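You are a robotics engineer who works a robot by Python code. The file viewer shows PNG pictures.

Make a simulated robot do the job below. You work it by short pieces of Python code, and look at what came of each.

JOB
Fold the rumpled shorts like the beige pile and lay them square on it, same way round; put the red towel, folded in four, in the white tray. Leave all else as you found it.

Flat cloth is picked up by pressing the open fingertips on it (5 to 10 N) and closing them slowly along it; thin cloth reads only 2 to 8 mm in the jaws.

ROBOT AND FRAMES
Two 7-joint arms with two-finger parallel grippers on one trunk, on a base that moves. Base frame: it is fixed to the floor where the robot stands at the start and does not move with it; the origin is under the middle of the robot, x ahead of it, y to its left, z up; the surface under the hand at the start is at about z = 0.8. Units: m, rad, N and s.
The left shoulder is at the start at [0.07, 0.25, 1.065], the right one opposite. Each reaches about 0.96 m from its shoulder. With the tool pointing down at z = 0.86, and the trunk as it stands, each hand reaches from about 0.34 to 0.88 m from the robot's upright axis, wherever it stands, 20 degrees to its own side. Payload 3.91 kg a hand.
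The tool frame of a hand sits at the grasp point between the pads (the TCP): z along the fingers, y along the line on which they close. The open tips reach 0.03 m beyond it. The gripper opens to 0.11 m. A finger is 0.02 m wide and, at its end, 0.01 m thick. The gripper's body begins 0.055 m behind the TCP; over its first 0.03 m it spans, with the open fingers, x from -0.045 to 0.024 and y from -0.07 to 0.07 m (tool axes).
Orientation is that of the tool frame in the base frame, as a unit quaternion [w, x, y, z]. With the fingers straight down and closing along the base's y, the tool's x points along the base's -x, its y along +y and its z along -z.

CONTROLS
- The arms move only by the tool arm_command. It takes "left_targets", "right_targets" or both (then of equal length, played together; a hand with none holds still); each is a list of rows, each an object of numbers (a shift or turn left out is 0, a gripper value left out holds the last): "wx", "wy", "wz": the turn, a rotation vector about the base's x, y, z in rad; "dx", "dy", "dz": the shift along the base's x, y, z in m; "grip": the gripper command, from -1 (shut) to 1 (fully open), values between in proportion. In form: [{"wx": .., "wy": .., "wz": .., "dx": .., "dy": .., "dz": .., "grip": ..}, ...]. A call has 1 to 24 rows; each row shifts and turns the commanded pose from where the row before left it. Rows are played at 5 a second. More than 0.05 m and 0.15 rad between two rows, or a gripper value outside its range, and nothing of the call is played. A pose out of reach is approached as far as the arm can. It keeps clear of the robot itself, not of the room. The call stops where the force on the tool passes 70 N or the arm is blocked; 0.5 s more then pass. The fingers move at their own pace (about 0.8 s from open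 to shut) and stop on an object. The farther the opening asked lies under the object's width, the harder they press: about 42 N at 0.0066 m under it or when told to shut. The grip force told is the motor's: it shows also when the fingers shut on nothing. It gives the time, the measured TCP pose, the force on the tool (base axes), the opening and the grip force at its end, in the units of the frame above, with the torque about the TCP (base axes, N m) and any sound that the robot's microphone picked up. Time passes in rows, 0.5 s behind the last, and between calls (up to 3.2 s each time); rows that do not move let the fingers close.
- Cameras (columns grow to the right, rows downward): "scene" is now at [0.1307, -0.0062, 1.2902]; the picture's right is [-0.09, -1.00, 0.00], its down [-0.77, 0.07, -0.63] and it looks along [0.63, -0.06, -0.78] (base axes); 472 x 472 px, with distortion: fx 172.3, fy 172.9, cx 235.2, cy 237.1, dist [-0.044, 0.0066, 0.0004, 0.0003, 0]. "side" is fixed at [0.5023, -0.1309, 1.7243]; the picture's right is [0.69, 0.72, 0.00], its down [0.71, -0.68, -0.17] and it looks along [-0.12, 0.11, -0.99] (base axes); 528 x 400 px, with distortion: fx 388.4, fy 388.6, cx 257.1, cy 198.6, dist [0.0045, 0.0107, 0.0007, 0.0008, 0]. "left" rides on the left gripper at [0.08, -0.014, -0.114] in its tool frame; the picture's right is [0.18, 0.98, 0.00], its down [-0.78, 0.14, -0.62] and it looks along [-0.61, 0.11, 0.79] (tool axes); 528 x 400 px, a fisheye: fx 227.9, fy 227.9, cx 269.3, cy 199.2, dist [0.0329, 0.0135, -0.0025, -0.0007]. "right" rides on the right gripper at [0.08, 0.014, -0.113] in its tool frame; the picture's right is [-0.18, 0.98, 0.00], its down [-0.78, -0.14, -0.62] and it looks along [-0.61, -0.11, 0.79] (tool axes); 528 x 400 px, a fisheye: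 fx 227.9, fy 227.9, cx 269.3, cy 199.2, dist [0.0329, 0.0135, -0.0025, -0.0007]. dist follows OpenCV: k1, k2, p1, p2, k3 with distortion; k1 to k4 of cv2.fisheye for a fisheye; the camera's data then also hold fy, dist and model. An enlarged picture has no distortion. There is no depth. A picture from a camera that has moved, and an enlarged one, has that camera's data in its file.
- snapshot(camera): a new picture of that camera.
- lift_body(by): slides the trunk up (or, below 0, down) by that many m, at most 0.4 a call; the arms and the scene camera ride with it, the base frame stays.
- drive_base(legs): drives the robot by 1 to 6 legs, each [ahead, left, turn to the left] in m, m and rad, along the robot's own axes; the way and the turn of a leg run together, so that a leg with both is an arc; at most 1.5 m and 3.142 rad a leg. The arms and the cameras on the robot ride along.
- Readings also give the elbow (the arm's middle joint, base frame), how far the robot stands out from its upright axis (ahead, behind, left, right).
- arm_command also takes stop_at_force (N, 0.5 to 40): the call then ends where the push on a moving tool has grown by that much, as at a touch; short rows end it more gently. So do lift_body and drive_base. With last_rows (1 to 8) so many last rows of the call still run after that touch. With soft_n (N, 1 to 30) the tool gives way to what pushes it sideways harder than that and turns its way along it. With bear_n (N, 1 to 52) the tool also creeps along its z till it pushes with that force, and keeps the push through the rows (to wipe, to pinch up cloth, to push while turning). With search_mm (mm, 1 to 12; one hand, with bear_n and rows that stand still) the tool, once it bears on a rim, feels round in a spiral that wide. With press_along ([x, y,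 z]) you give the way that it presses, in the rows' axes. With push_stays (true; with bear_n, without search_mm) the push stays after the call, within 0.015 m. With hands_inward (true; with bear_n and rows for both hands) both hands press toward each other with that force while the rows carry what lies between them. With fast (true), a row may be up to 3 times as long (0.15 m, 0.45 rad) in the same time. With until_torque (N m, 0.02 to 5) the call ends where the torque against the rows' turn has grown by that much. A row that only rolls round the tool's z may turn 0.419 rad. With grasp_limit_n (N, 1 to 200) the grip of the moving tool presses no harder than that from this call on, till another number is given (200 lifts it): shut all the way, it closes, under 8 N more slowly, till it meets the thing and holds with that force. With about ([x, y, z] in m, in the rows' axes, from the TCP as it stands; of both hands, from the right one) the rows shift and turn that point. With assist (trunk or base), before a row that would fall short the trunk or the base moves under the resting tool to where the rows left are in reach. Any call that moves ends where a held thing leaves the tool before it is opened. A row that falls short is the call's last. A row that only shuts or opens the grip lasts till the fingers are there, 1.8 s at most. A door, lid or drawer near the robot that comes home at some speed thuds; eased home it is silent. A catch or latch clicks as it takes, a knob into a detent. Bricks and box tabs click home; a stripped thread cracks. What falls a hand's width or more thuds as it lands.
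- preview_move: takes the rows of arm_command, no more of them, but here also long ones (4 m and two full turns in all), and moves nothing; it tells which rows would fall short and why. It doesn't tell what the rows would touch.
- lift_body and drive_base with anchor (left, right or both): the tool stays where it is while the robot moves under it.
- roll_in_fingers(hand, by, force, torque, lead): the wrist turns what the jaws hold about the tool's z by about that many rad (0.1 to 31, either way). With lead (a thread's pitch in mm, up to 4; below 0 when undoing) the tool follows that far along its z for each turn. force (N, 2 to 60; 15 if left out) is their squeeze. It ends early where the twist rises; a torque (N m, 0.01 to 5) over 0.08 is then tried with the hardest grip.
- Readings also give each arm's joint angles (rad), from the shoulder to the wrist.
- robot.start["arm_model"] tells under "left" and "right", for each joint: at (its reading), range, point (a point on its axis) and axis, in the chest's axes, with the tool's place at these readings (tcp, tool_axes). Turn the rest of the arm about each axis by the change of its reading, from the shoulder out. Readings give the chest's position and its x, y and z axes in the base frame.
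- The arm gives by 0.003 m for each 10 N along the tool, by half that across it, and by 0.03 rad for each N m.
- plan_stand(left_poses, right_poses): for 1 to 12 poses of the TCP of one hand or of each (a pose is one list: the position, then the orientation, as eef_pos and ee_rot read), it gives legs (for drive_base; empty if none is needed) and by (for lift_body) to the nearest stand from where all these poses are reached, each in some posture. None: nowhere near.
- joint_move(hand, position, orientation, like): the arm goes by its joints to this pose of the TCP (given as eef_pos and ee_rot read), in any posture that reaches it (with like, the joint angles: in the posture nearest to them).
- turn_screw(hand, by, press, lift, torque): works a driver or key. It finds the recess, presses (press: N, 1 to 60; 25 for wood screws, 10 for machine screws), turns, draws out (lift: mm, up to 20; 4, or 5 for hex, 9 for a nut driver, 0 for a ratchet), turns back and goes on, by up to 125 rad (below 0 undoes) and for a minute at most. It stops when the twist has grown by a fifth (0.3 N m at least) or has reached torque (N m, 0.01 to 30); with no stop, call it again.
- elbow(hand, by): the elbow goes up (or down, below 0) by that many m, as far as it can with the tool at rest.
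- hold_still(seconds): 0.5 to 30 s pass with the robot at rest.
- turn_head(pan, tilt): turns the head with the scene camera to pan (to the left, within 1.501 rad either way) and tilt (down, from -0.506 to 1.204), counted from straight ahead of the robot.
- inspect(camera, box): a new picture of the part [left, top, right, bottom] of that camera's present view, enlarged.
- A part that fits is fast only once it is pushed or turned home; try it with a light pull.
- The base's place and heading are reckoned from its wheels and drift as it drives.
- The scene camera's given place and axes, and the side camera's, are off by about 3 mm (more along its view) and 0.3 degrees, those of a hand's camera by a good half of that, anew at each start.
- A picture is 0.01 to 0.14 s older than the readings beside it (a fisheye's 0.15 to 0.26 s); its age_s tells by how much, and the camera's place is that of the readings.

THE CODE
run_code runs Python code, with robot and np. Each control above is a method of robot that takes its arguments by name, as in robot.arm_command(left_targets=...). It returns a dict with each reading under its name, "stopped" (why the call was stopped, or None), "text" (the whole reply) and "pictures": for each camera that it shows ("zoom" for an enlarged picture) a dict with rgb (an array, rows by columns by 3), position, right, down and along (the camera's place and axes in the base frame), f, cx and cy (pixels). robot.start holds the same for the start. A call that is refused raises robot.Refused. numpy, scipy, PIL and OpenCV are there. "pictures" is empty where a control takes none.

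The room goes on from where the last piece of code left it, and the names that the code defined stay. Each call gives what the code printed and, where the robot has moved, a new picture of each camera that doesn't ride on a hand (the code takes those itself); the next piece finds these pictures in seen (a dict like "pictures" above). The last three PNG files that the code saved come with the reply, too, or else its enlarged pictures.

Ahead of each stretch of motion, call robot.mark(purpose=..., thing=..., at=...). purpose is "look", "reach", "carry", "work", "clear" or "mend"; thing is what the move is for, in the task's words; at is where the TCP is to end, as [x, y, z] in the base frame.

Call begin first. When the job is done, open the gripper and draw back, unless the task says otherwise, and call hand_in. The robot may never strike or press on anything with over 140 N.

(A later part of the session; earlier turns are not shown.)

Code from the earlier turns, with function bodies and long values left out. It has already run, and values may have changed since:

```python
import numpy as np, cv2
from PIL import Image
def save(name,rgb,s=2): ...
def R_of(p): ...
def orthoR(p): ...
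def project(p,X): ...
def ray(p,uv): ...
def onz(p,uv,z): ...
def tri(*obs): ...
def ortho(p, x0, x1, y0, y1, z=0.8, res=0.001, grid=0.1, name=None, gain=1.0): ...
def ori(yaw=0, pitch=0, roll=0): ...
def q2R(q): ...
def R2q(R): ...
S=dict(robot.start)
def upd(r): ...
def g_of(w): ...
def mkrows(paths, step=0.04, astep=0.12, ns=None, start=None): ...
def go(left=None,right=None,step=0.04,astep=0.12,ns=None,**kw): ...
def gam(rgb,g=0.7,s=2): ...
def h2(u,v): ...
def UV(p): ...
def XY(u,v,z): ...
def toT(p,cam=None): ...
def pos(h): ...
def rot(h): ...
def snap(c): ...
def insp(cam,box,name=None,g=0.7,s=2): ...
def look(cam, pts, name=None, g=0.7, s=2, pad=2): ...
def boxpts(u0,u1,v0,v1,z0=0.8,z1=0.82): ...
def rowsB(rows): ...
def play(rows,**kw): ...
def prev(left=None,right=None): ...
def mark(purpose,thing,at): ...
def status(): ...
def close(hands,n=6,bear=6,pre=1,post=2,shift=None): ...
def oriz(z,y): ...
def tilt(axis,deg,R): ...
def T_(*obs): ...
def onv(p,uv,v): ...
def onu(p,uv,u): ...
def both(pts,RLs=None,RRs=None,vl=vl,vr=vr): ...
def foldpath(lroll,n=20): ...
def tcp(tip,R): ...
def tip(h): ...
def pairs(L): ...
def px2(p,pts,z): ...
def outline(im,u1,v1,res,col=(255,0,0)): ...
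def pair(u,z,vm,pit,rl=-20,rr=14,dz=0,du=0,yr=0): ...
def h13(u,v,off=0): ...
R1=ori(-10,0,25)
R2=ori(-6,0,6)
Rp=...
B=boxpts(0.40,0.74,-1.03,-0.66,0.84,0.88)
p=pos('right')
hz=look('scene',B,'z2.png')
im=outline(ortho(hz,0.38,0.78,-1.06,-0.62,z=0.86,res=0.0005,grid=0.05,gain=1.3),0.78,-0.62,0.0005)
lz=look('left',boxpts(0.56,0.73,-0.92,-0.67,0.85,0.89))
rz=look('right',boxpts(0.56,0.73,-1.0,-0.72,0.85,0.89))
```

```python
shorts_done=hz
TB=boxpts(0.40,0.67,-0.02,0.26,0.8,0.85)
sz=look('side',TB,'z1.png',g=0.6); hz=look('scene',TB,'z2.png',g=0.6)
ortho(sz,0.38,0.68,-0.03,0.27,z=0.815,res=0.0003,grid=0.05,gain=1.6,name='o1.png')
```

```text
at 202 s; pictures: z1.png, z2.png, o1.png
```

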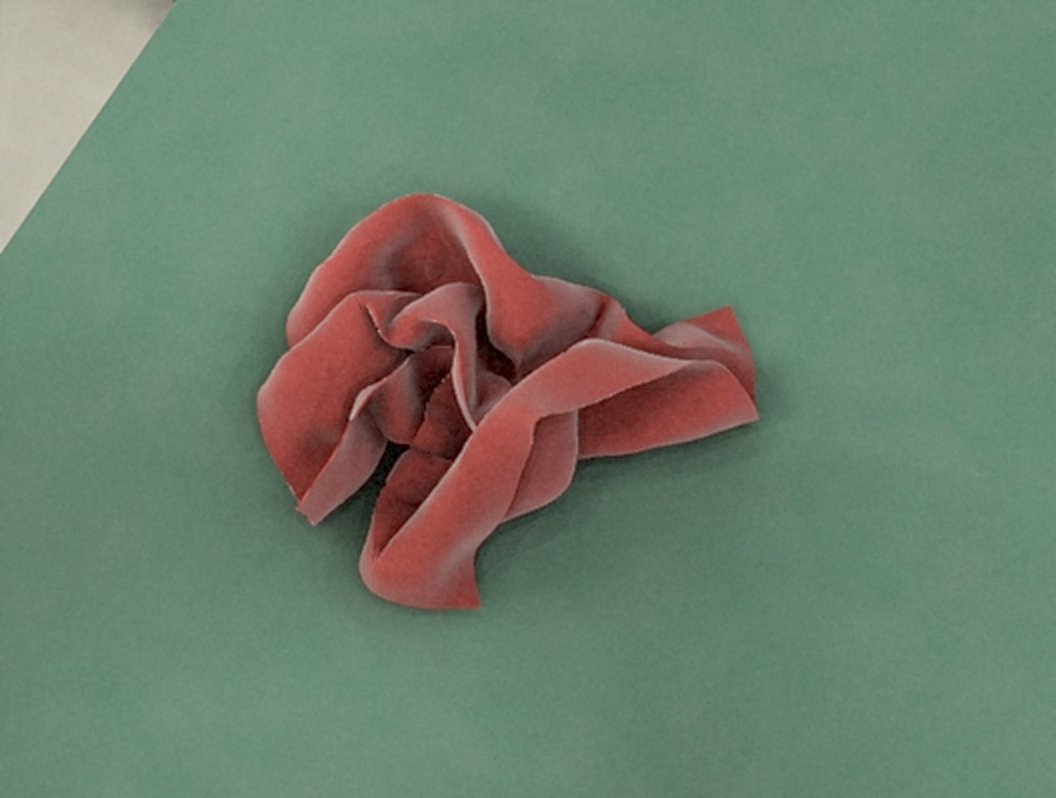

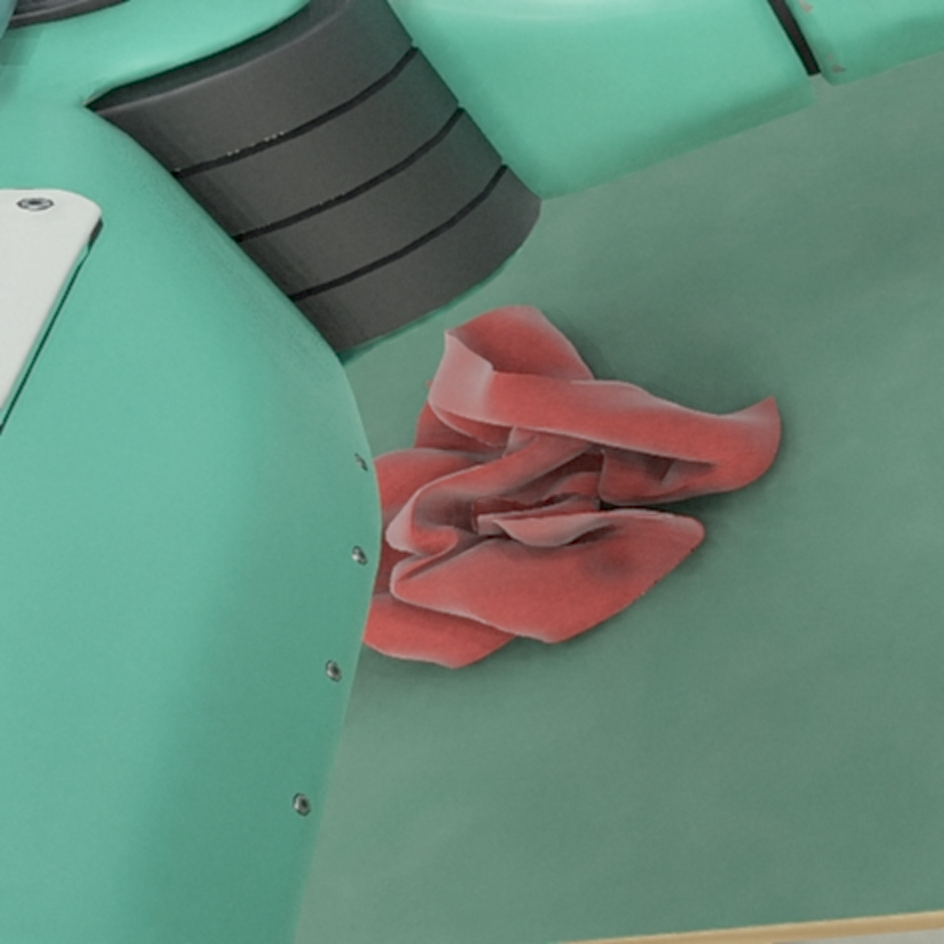

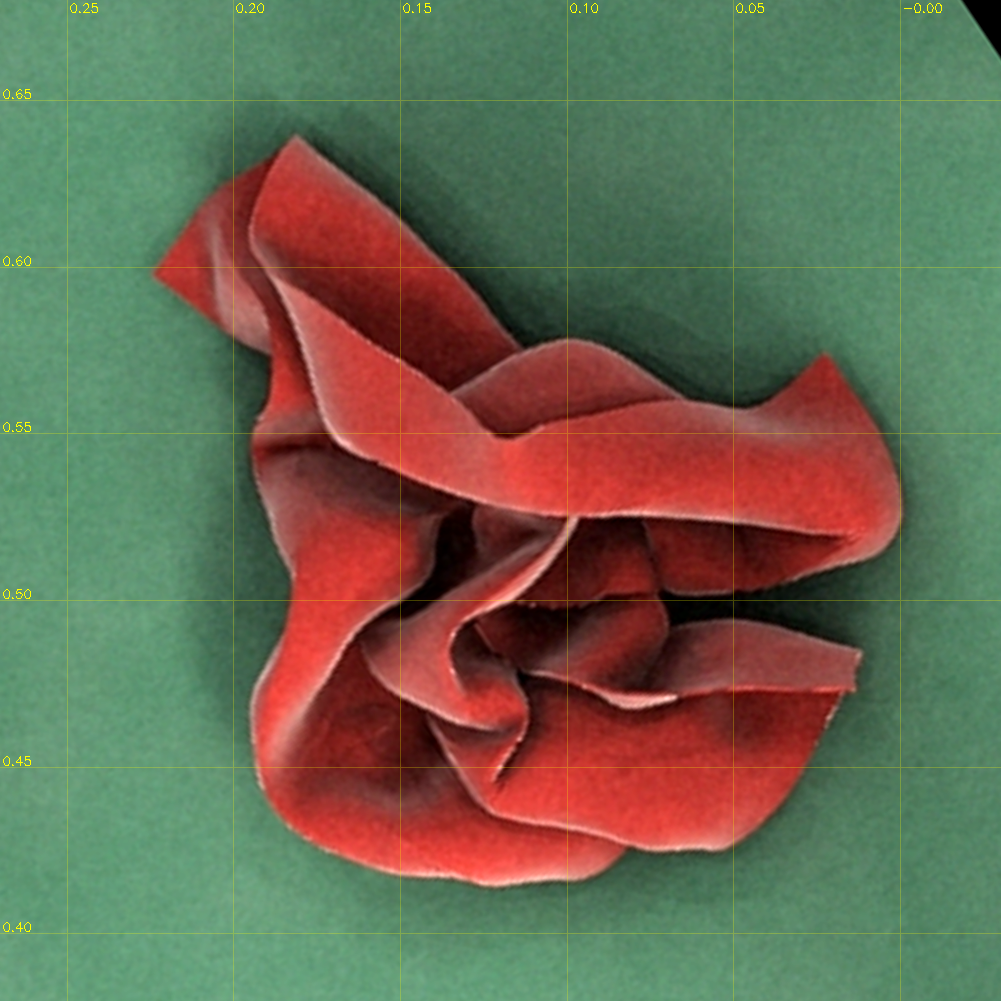

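```python
sd=snap('side')
print('wall foot',onz(sd,[[178,0],[236,33],[293,72]],0.0).round(3))
print('table left edge',onz(sd,[[385,0],[460,42],[527,80]],0.8).round(3))
s2=look('side',boxpts(0.52,0.65,0.09,0.235,0.81,0.83),'z1.png',g=0.55)
s3=look('side',boxpts(0.45,0.59,-0.01,0.13,0.81,0.83),'z2.png',g=0.55)
st=look('scene',boxpts(0.68,0.95,-0.48,-0.19,0.8,0.86),'z3.png',g=1.0)
```

```text
wall foot [[-0.576  0.61   0.   ]
 [-0.239  0.624 -0.   ]
 [ 0.101  0.609  0.   ]]
table left edge [[0.359 0.522 0.8  ]
 [0.581 0.526 0.8  ]
 [0.771 0.527 0.8  ]]
at 202 s; pictures: z1.png, z2.png, z3.png
```

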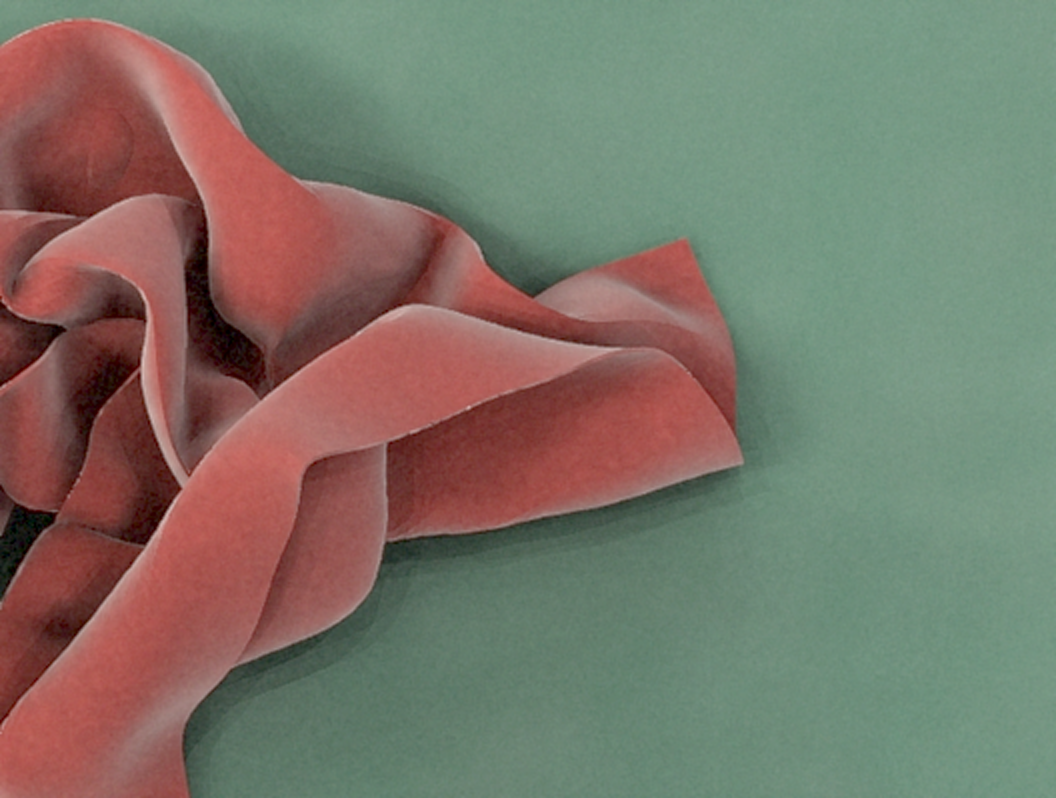

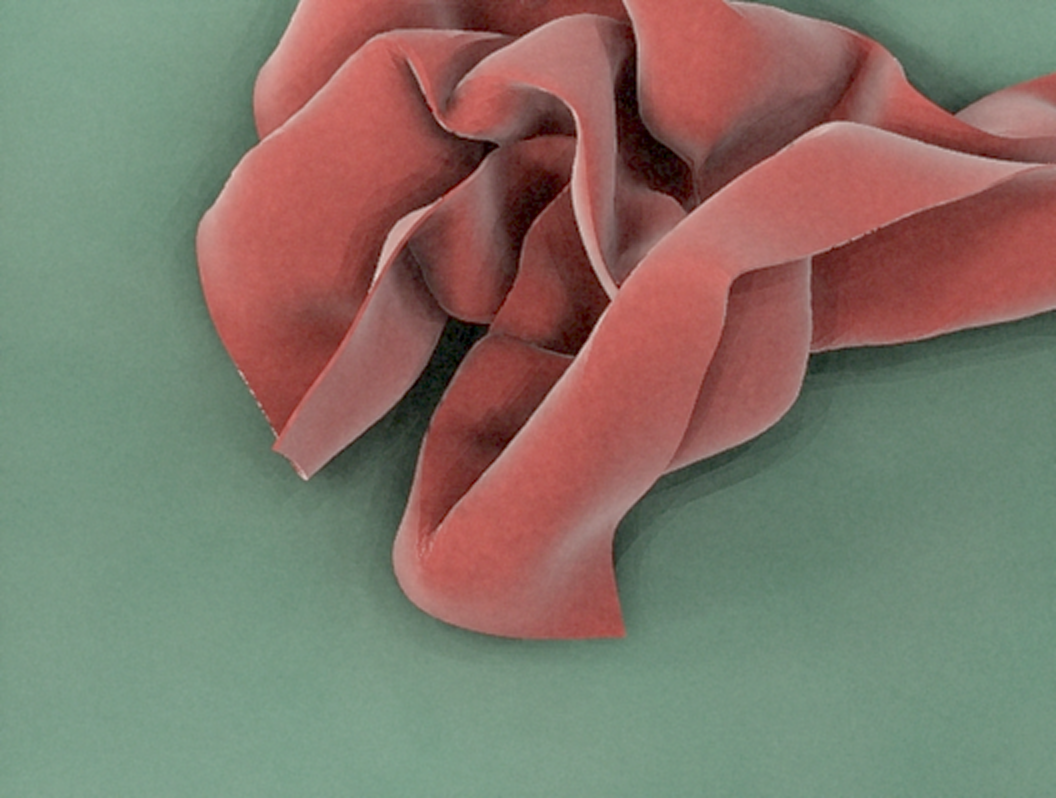

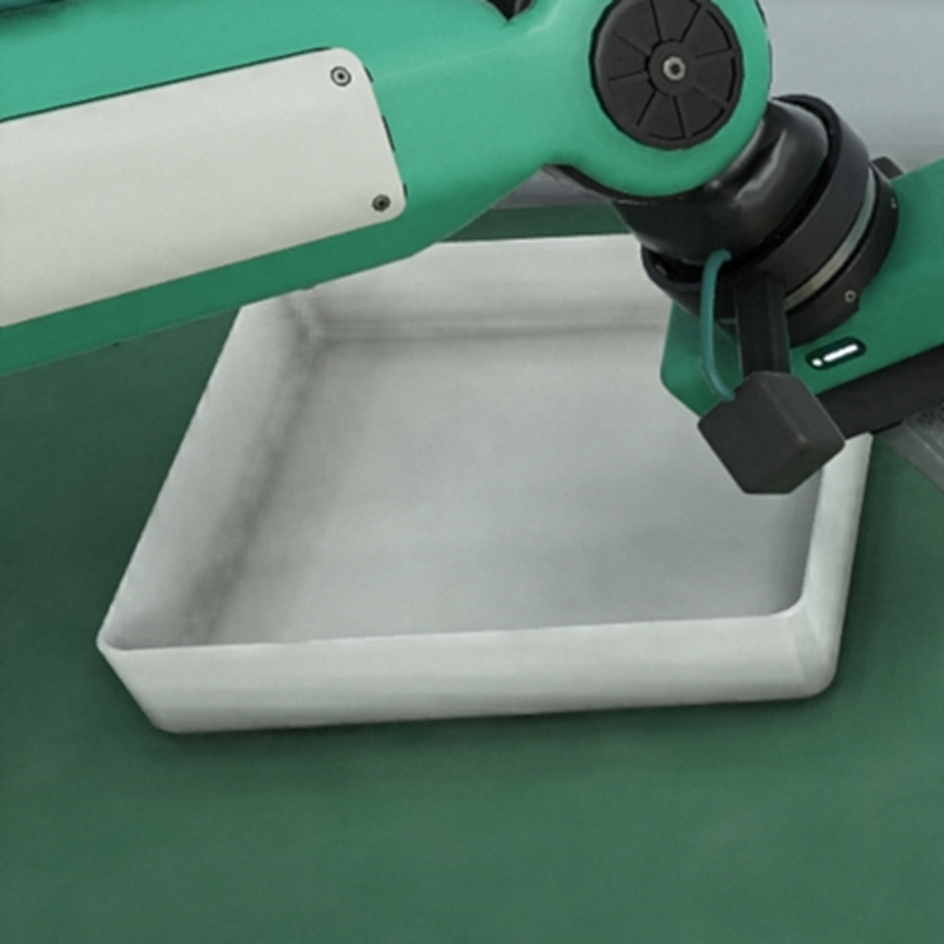

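```python
mark('reach','red towel',[0.556,0.027,0.835])
upd(robot.drive_base(legs=[[0.037,0.58,-0.007]])); print(UV(np.array(S['robot x, y, heading'])))
w0=0.03
Lp=[([0.60,0.208,0.90],ori(96),g_of(w0))]; Rp=[([0.556,0.027,0.905],ori(-12),g_of(w0))]
if prev(left=Lp,right=Rp):
    go(left=Lp,right=Rp,step=0.04,astep=0.14); status()
    lz=look('left',boxpts(0.55,0.65,0.16,0.25,0.8,0.83),'z1.png',g=0.6);rz=look('right',boxpts(0.50,0.60,-0.02,0.08,0.8,0.83),'z2.png',g=0.7)
    a=ortho(lz,0.55,0.66,0.15,0.26,z=0.805,res=0.0002,grid=0.02,gain=1.7); b=ortho(rz,0.50,0.61,-0.03,0.08,z=0.805,res=0.0002,grid=0.02,gain=1.3)
    Image.fromarray(np.hstack([a[:550],b[:550]])).save('o1.png')
```

```text
[-0.04458    -0.11668146  0.213     ]
preview: every row is in reach
note: ["left joints allow a turn about the tool's z of: [5.236, -0.524]", "right joints allow a turn about the tool's z of: [5.061, -1.222]"]
t 210.2 stopped: None
left [0.6    0.2098 0.8991] z [-0. -0. -1.] y [-0.99 -0.1   0.  ] F [-0.2 -1.1  0.2] w 0.03 gf 0.0 q [ 1.52  0.78 -1.97  1.45  1.59 -1.13  2.35] elb [0.32 0.4  1.25]
right [0.5565 0.0283 0.9039] z [-0. -0. -1.] y [ 0.21  0.98 -0.  ] F [ 0.4 -0.1  0. ] w 0.0298 gf 0.1 q [ 1.25 -0.1  -1.57  1.08 -1.88  1.45 -1.74] elb [ 0.4  -0.31  1.15]
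at 210 s; pictures: scene, side, z1.png, z2.png, o1.png
```

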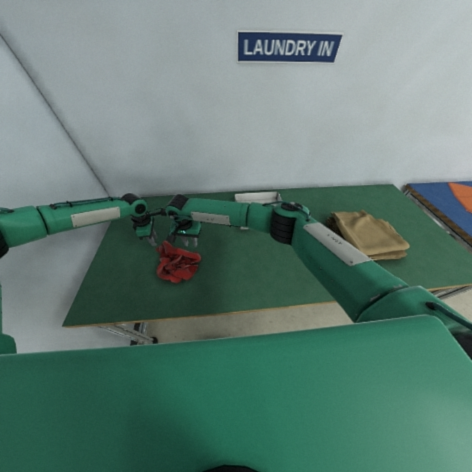

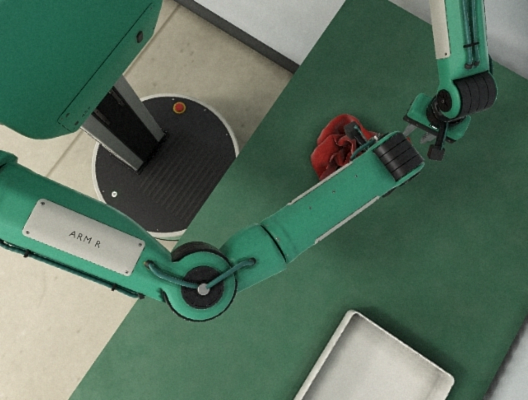

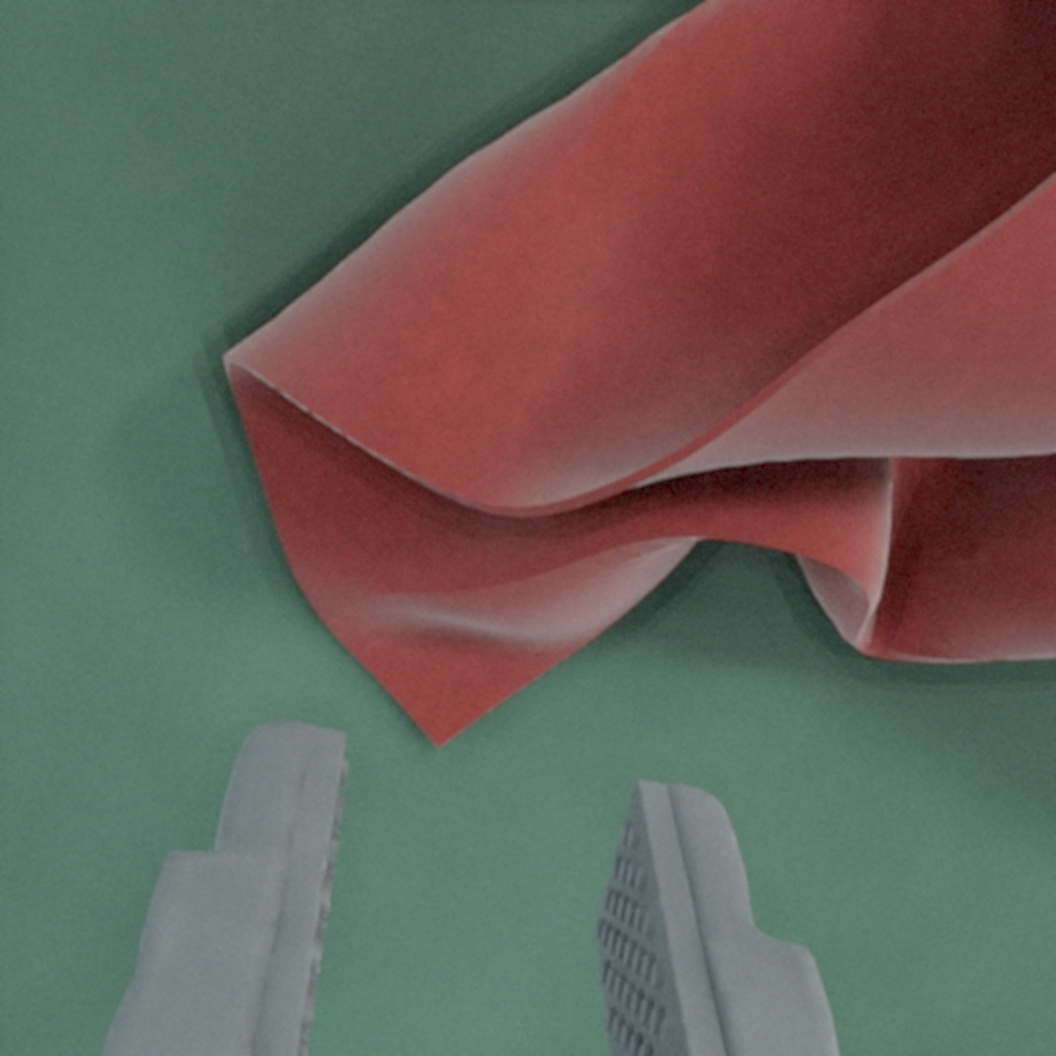

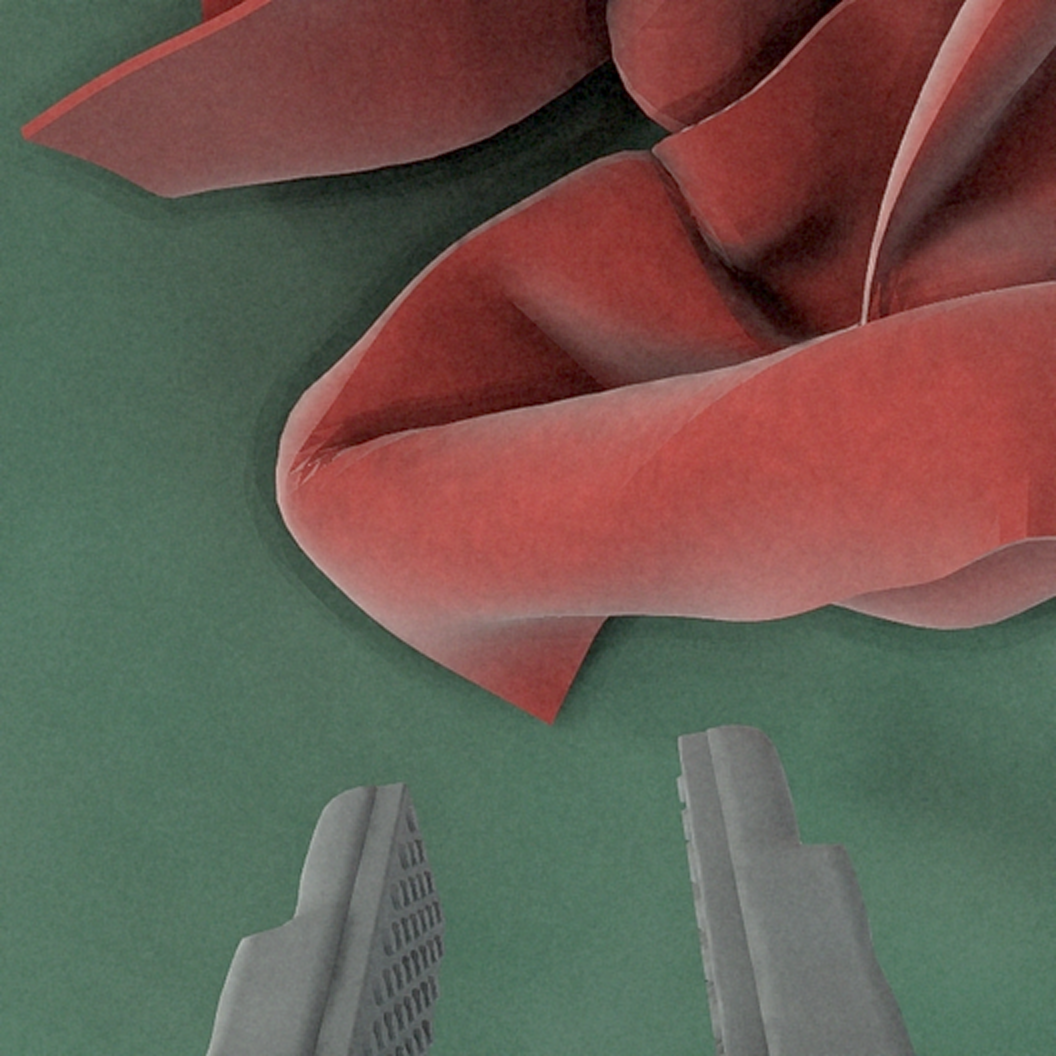

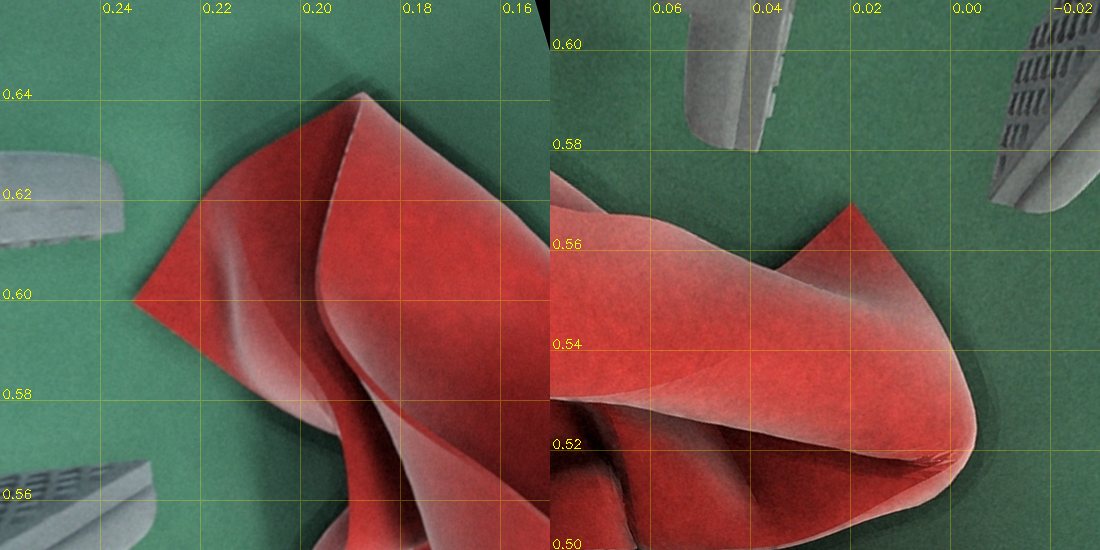

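```python
mark('reach','red towel',[0.551,0.022,0.832])
go(left=[([0.602,0.214,0.865],ori(94),None),([0.602,0.214,0.84],None,None)],right=[([0.552,0.022,0.868],ori(-5),g_of(0.028)),([0.551,0.022,0.84],None,None)],step=[0.02,0.013]); status()
close(['left','right'],n=6,bear=7,pre=4,post=3); status()
lz=look('left',boxpts(0.56,0.645,0.17,0.25,0.8,0.83));rz=look('right',boxpts(0.51,0.59,-0.02,0.06,0.8,0.83))
Image.fromarray(np.hstack([gam(lz['rgb'],0.6,1.3),gam(rz['rgb'],0.7,1.3)])).save('z1.png')
```

```text
note: ["left joints allow a turn about the tool's z of: [5.236, -0.698]", "right joints allow a turn about the tool's z of: [5.236, -1.047]"]
t 211.6 stopped: None
left [0.6018 0.2135 0.84  ] z [ 0.01  0.   -1.  ] y [-1.   -0.07 -0.01] F [-0.  -1.1 -0.1] w 0.03 gf 0.1 q [ 1.44  0.73 -2.    1.36  1.57 -1.04  2.3 ] elb [0.33 0.39 1.22]
right [0.5505 0.0223 0.8395] z [-0.  0. -1.] y [0.09 1.   0.  ] F [-0.2 -0.1  0.3] w 0.0284 gf 0.0 q [ 1.17 -0.1  -1.62  1.02 -1.91  1.36 -1.89] elb [ 0.39 -0.3   1.12]
note: ["left joints allow a turn about the tool's z of: [5.236, -0.698]", "right joints allow a turn about the tool's z of: [5.236, -1.047]"]
t 215.8 stopped: None
left [0.6029 0.2134 0.8341] z [ 0.01 -0.   -1.  ] y [-1.   -0.07 -0.01] F [ 0.6 -1.   8.4] w 0.002 gf 41.8 q [ 1.42  0.73 -1.99  1.34  1.57 -1.03  2.28] elb [0.33 0.39 1.21]
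right [0.5511 0.0226 0.8281] z [-0.01  0.   -1.  ] y [0.09 1.   0.  ] F [-0.1  0.7  5.8] w 0.0 gf 32.2 q [ 1.16 -0.12 -1.63  0.98 -1.91  1.34 -1.91] elb [ 0.38 -0.3   1.11]
at 216 s; pictures: scene, side, z1.png
```

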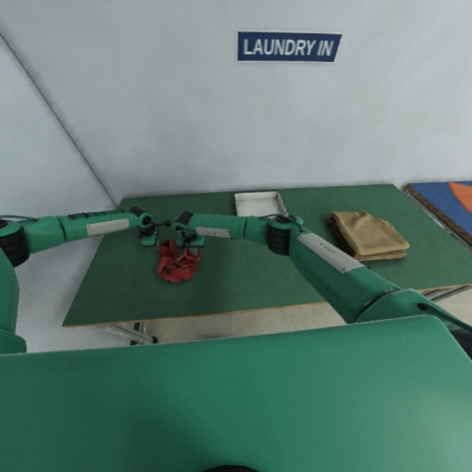

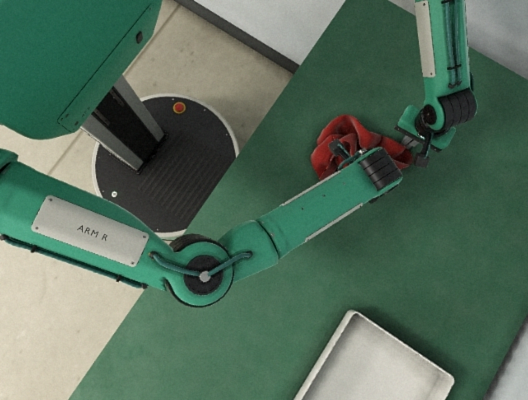

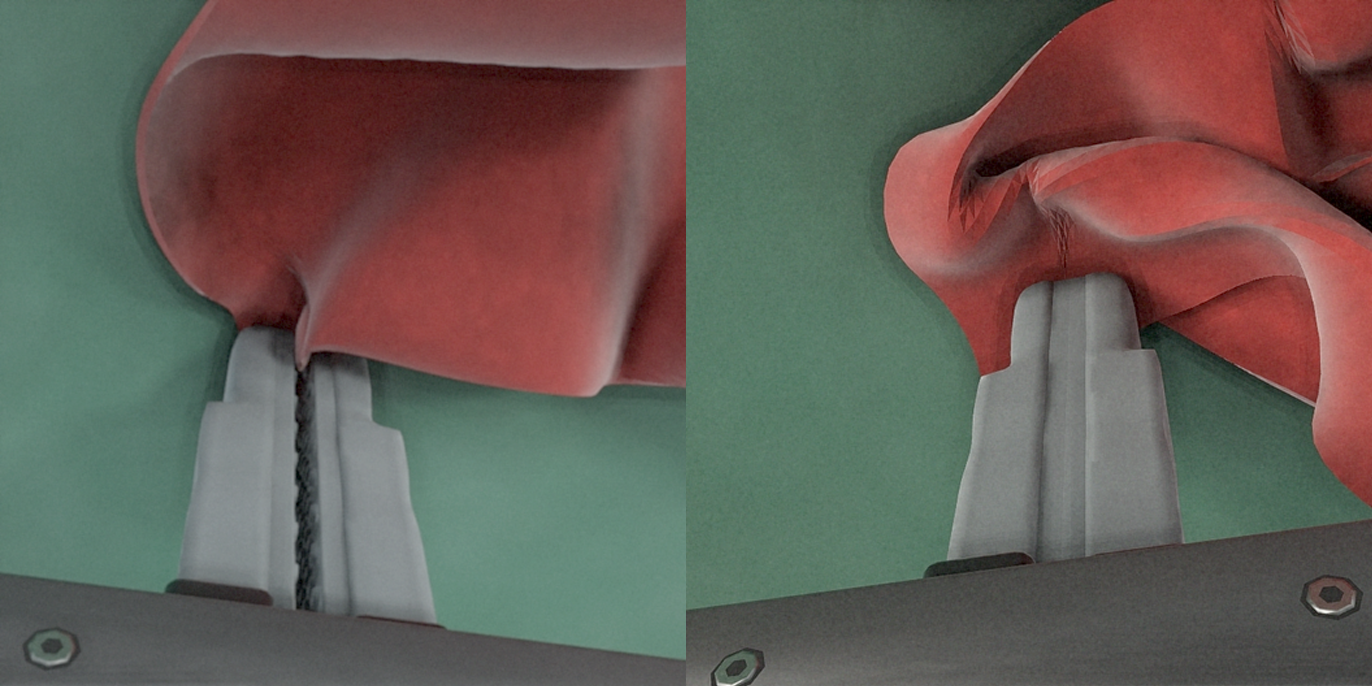

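```python
p=pos('right')
mark('mend','red towel',p+[0,0,0.04])
go(right=[(p+[0,0,0.012],None,-1),(p+[0.008,0,0.04],None,g_of(0.032))],step=0.012); status()
rz=look('right',boxpts(0.50,0.60,-0.03,0.08,0.8,0.83),'z2.png',g=0.7)
ortho(rz,0.49,0.61,-0.04,0.09,z=0.803,res=0.00015,grid=0.02,gain=1.3,name='o1.png')
```

```text
note: ["right joints allow a turn about the tool's z of: [5.236, -1.047]"]
t 217.1 stopped: None
left [0.603  0.2133 0.8341] z [ 0.01 -0.   -1.  ] y [-1.   -0.07 -0.01] F [-0.1 -1.1  8.6] w 0.002 gf 42.1 q [ 1.42  0.73 -1.99  1.34  1.57 -1.03  2.28] elb [0.33 0.39 1.22]
right [0.5585 0.0217 0.8652] z [ 0.  0. -1.] y [0.09 1.   0.  ] F [ 0.1 -0.  -0.3] w 0.0316 gf 0.0 q [ 1.21 -0.1  -1.61  1.03 -1.88  1.39 -1.89] elb [ 0.39 -0.3   1.13]
at 217 s; pictures: scene, side, z2.png, o1.png
```

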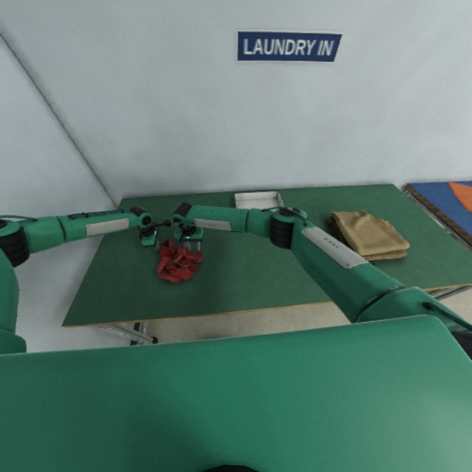

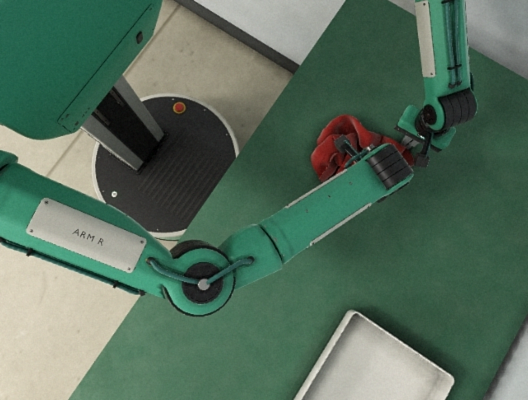

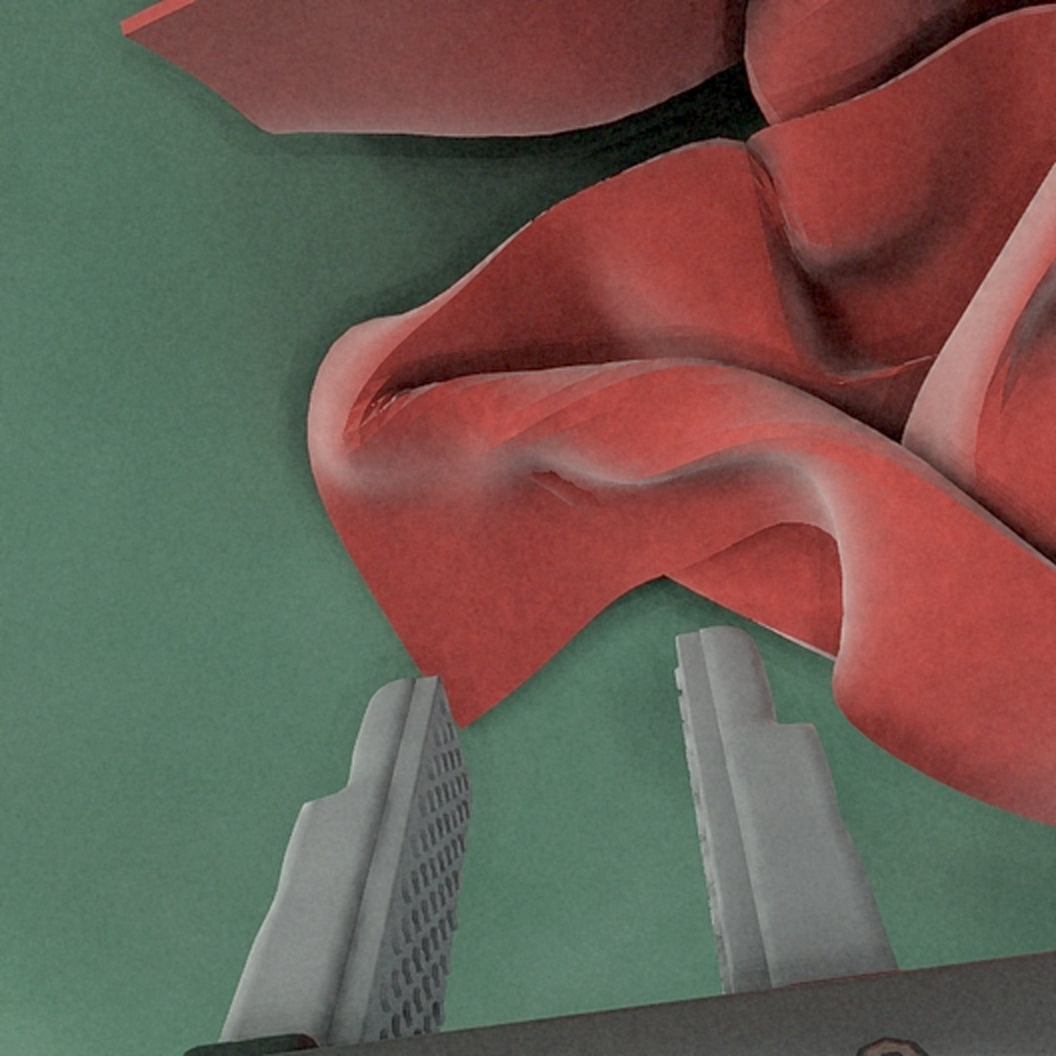

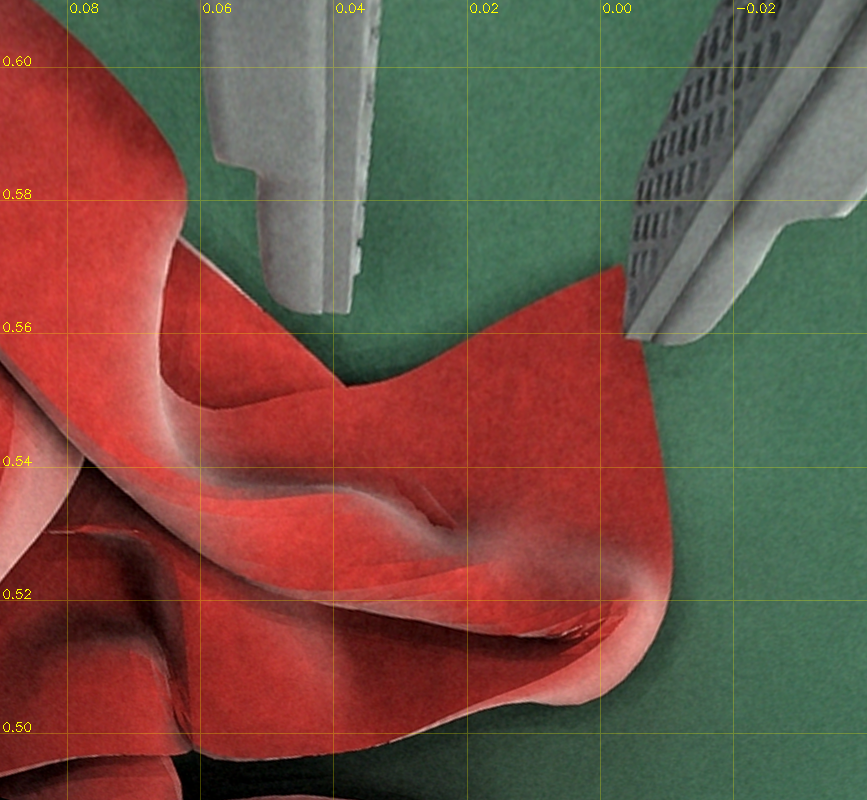

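```python
mark('mend','red towel',[0.548,0.006,0.828])
go(right=[([0.548,0.006,0.846],ori(-28),g_of(0.025)),([0.548,0.006,0.834],None,None)],step=[0.015,0.008]); status()
close(['right'],n=8,bear=8,pre=4,post=3); status()
rz=look('right',boxpts(0.51,0.59,-0.035,0.045,0.8,0.83),'z1.png')
```

```text
note: ["right joints allow a turn about the tool's z of: [4.712, -1.396]"]
t 218.7 stopped: None
left [0.603  0.2133 0.8341] z [ 0.01 -0.   -1.  ] y [-1.   -0.07 -0.01] F [-0.2 -1.3  8.5] w 0.002 gf 42.1 q [ 1.42  0.73 -1.99  1.34  1.57 -1.03  2.28] elb [0.33 0.39 1.22]
right [0.5479 0.0066 0.8337] z [-0.  0. -1.] y [0.47 0.88 0.  ] F [ 0.3  0.3 -0.1] w 0.025 gf 0.0 q [ 1.16 -0.06 -1.61  1.06 -1.93  1.36 -1.49] elb [ 0.39 -0.32  1.11]
note: ["right joints allow a turn about the tool's z of: [4.712, -1.396]"]
t 223.9 stopped: None
left [0.6029 0.2134 0.8341] z [ 0.01 -0.   -1.  ] y [-1.   -0.07 -0.01] F [ 0.2 -1.2  8.3] w 0.002 gf 42.2 q [ 1.42  0.73 -1.99  1.34  1.57 -1.03  2.28] elb [0.33 0.39 1.21]
right [0.5483 0.0071 0.8278] z [-0. -0. -1.] y [ 0.47  0.88 -0.  ] F [0.8 0.1 6.9] w 0.0022 gf 42.0 q [ 1.15 -0.07 -1.62  1.04 -1.93  1.35 -1.5 ] elb [ 0.39 -0.32  1.11]
at 224 s; pictures: scene, side, z1.png
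```

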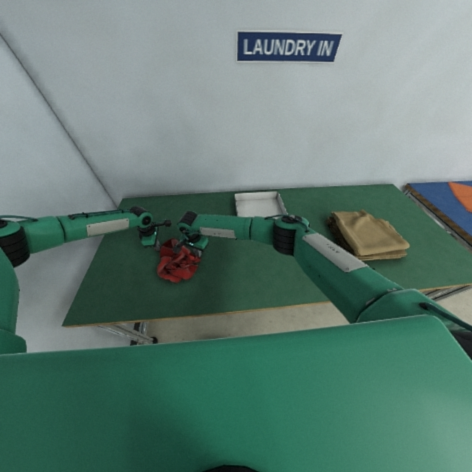

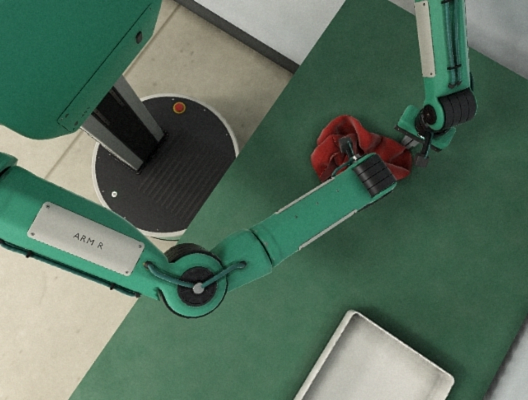

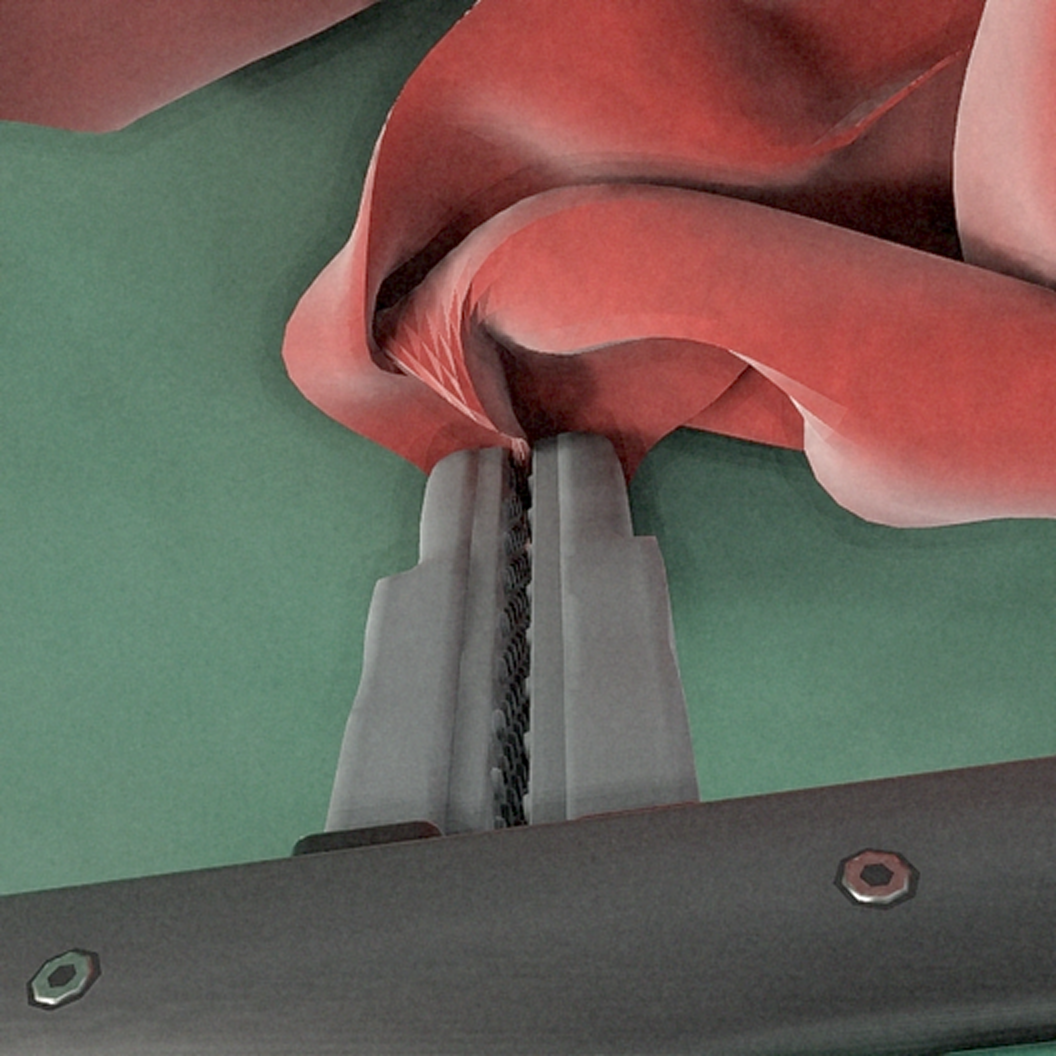

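```python
def tpair(u,z,vm,d,pit,yl=45,yr=-45,ro=0):
    Rl=tilt([0,1,0],-pit,tilt([1,0,0],-ro,ori(yl)));Rr=tilt([0,1,0],-pit,tilt([1,0,0],ro,ori(yr)))
    return (tcp([u,vm+d/2,z],Rl),Rl,None),(tcp([u,vm-d/2,z],Rr),Rr,None)
def tpairs(L):
    P_=[tpair(*a) for a in L]; return dict(left=[p[0] for p in P_],right=[p[1] for p in P_])
a=tpairs([(0.52,1.05,0.07,0.28,15,55,-42,5),(0.50,1.27,0.03,0.30,30,45,-45,12)])
a['left']=[([0.595,0.22,0.89],ori(80),None)]+a['left']; a['right']=[([0.555,-0.015,0.885],ori(-33),None)]+a['right']
if prev(**a):
    mark('work','red towel',a['right'][-1][0])
    go(**a,step=[0.02,0.03,0.035]); status()
    hz=look('scene',boxpts(0.45,0.55,-0.25,0.3,0.8,1.32),'z2.png',g=0.6)
```

```text
preview: every row is in reach
note: ["left joints allow a turn about the tool's z of: [4.538, -1.222]", "right joints allow a turn about the tool's z of: [4.014, -2.094]"]
t 228.3 stopped: None
left [0.4844 0.1873 1.2918] z [ 0.49 -0.2  -0.85] y [-0.54  0.69 -0.48] F [-0.  -0.6 -0.2] w 0.0018 gf 41.4 q [ 2.13  1.2  -1.67  2.11  1.67 -1.35  1.67] elb [0.16 0.5  1.35]
right [ 0.486  -0.1262  1.2922] z [ 0.49  0.2  -0.84] y [0.54 0.69 0.48] F [-0.1  0.4 -0.7] w 0.0022 gf 42.0 q [ 1.69  0.42 -1.18  1.99 -1.82  1.7  -0.91] elb [ 0.39 -0.51  1.32]
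at 228 s; pictures: scene, side, z2.png
```

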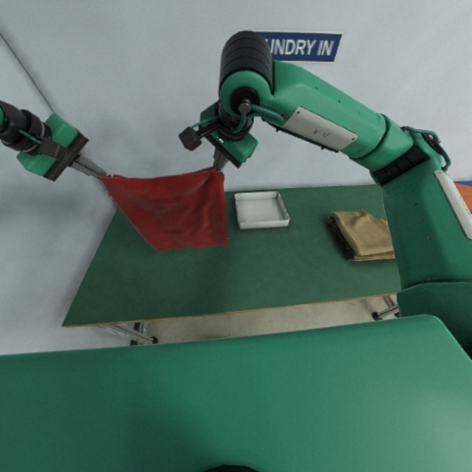

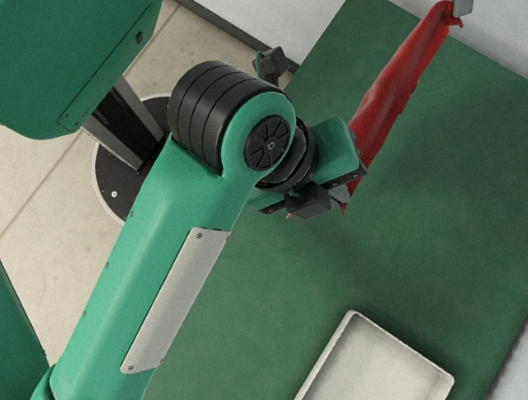

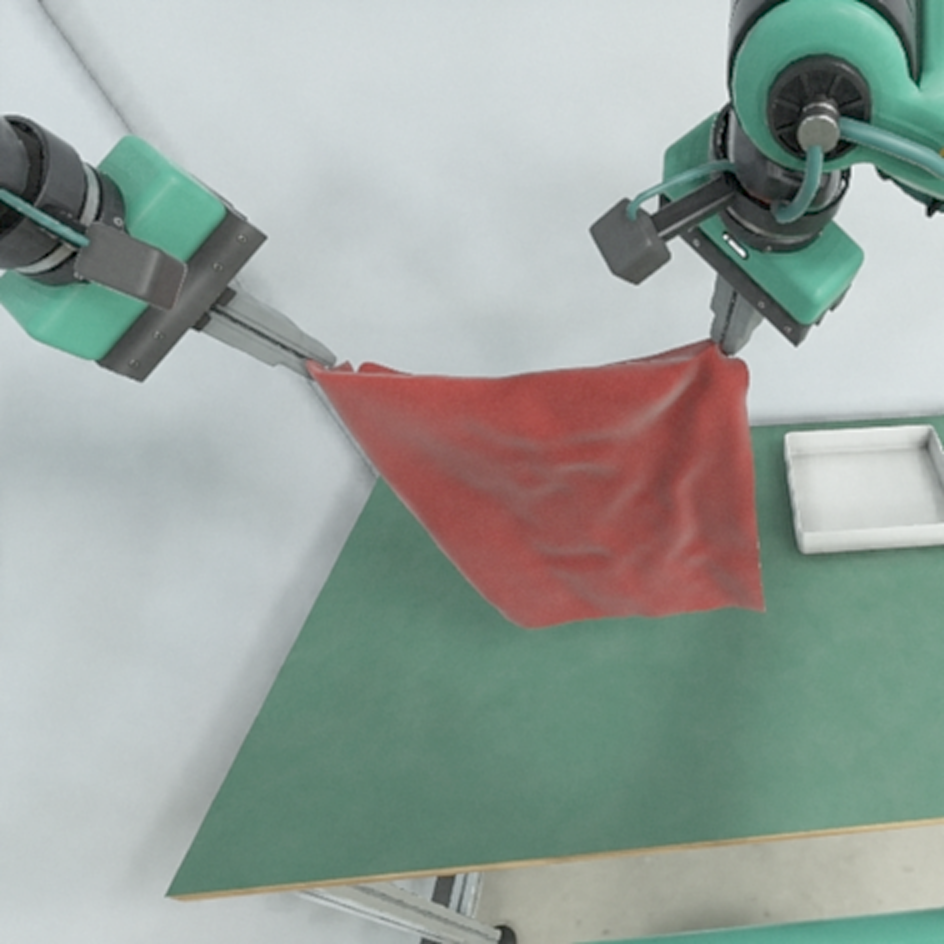

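```python
status()
print(tip('left'), tip('right'))
ps=snap('scene'); pd=snap('side')
from PIL import Image
Image.fromarray(ps['rgb']).resize((944,944),Image.LANCZOS).save('a.png')
Image.fromarray(pd['rgb']).resize((1056,800),Image.LANCZOS).save('b.png')
for px in [(525,627),(765,610)]:
    print(onu(hz,[h2(*px)],0.5))
```

```text
t 228.3 stopped: None
left [0.4844 0.1873 1.2918] z [ 0.49 -0.2  -0.85] y [-0.54  0.69 -0.48] F [-0.  -0.6 -0.2] w 0.0018 gf 41.4 q [ 2.13  1.2  -1.67  2.11  1.67 -1.35  1.67] elb [0.16 0.5  1.35]
right [ 0.486  -0.1262  1.2922] z [ 0.49  0.2  -0.84] y [0.54 0.69 0.48] F [-0.1  0.4 -0.7] w 0.0022 gf 42.0 q [ 1.69  0.42 -1.18  1.99 -1.82  1.7  -0.91] elb [ 0.39 -0.51  1.32]
[0.49910521 0.18123582 1.26635284] [ 0.50080423 -0.12007839  1.26686099]
[[0.5        0.14902112 0.92730027]]
[[ 0.5        -0.13323381  0.92589688]]
at 231 s; pictures: a.png, b.png
```

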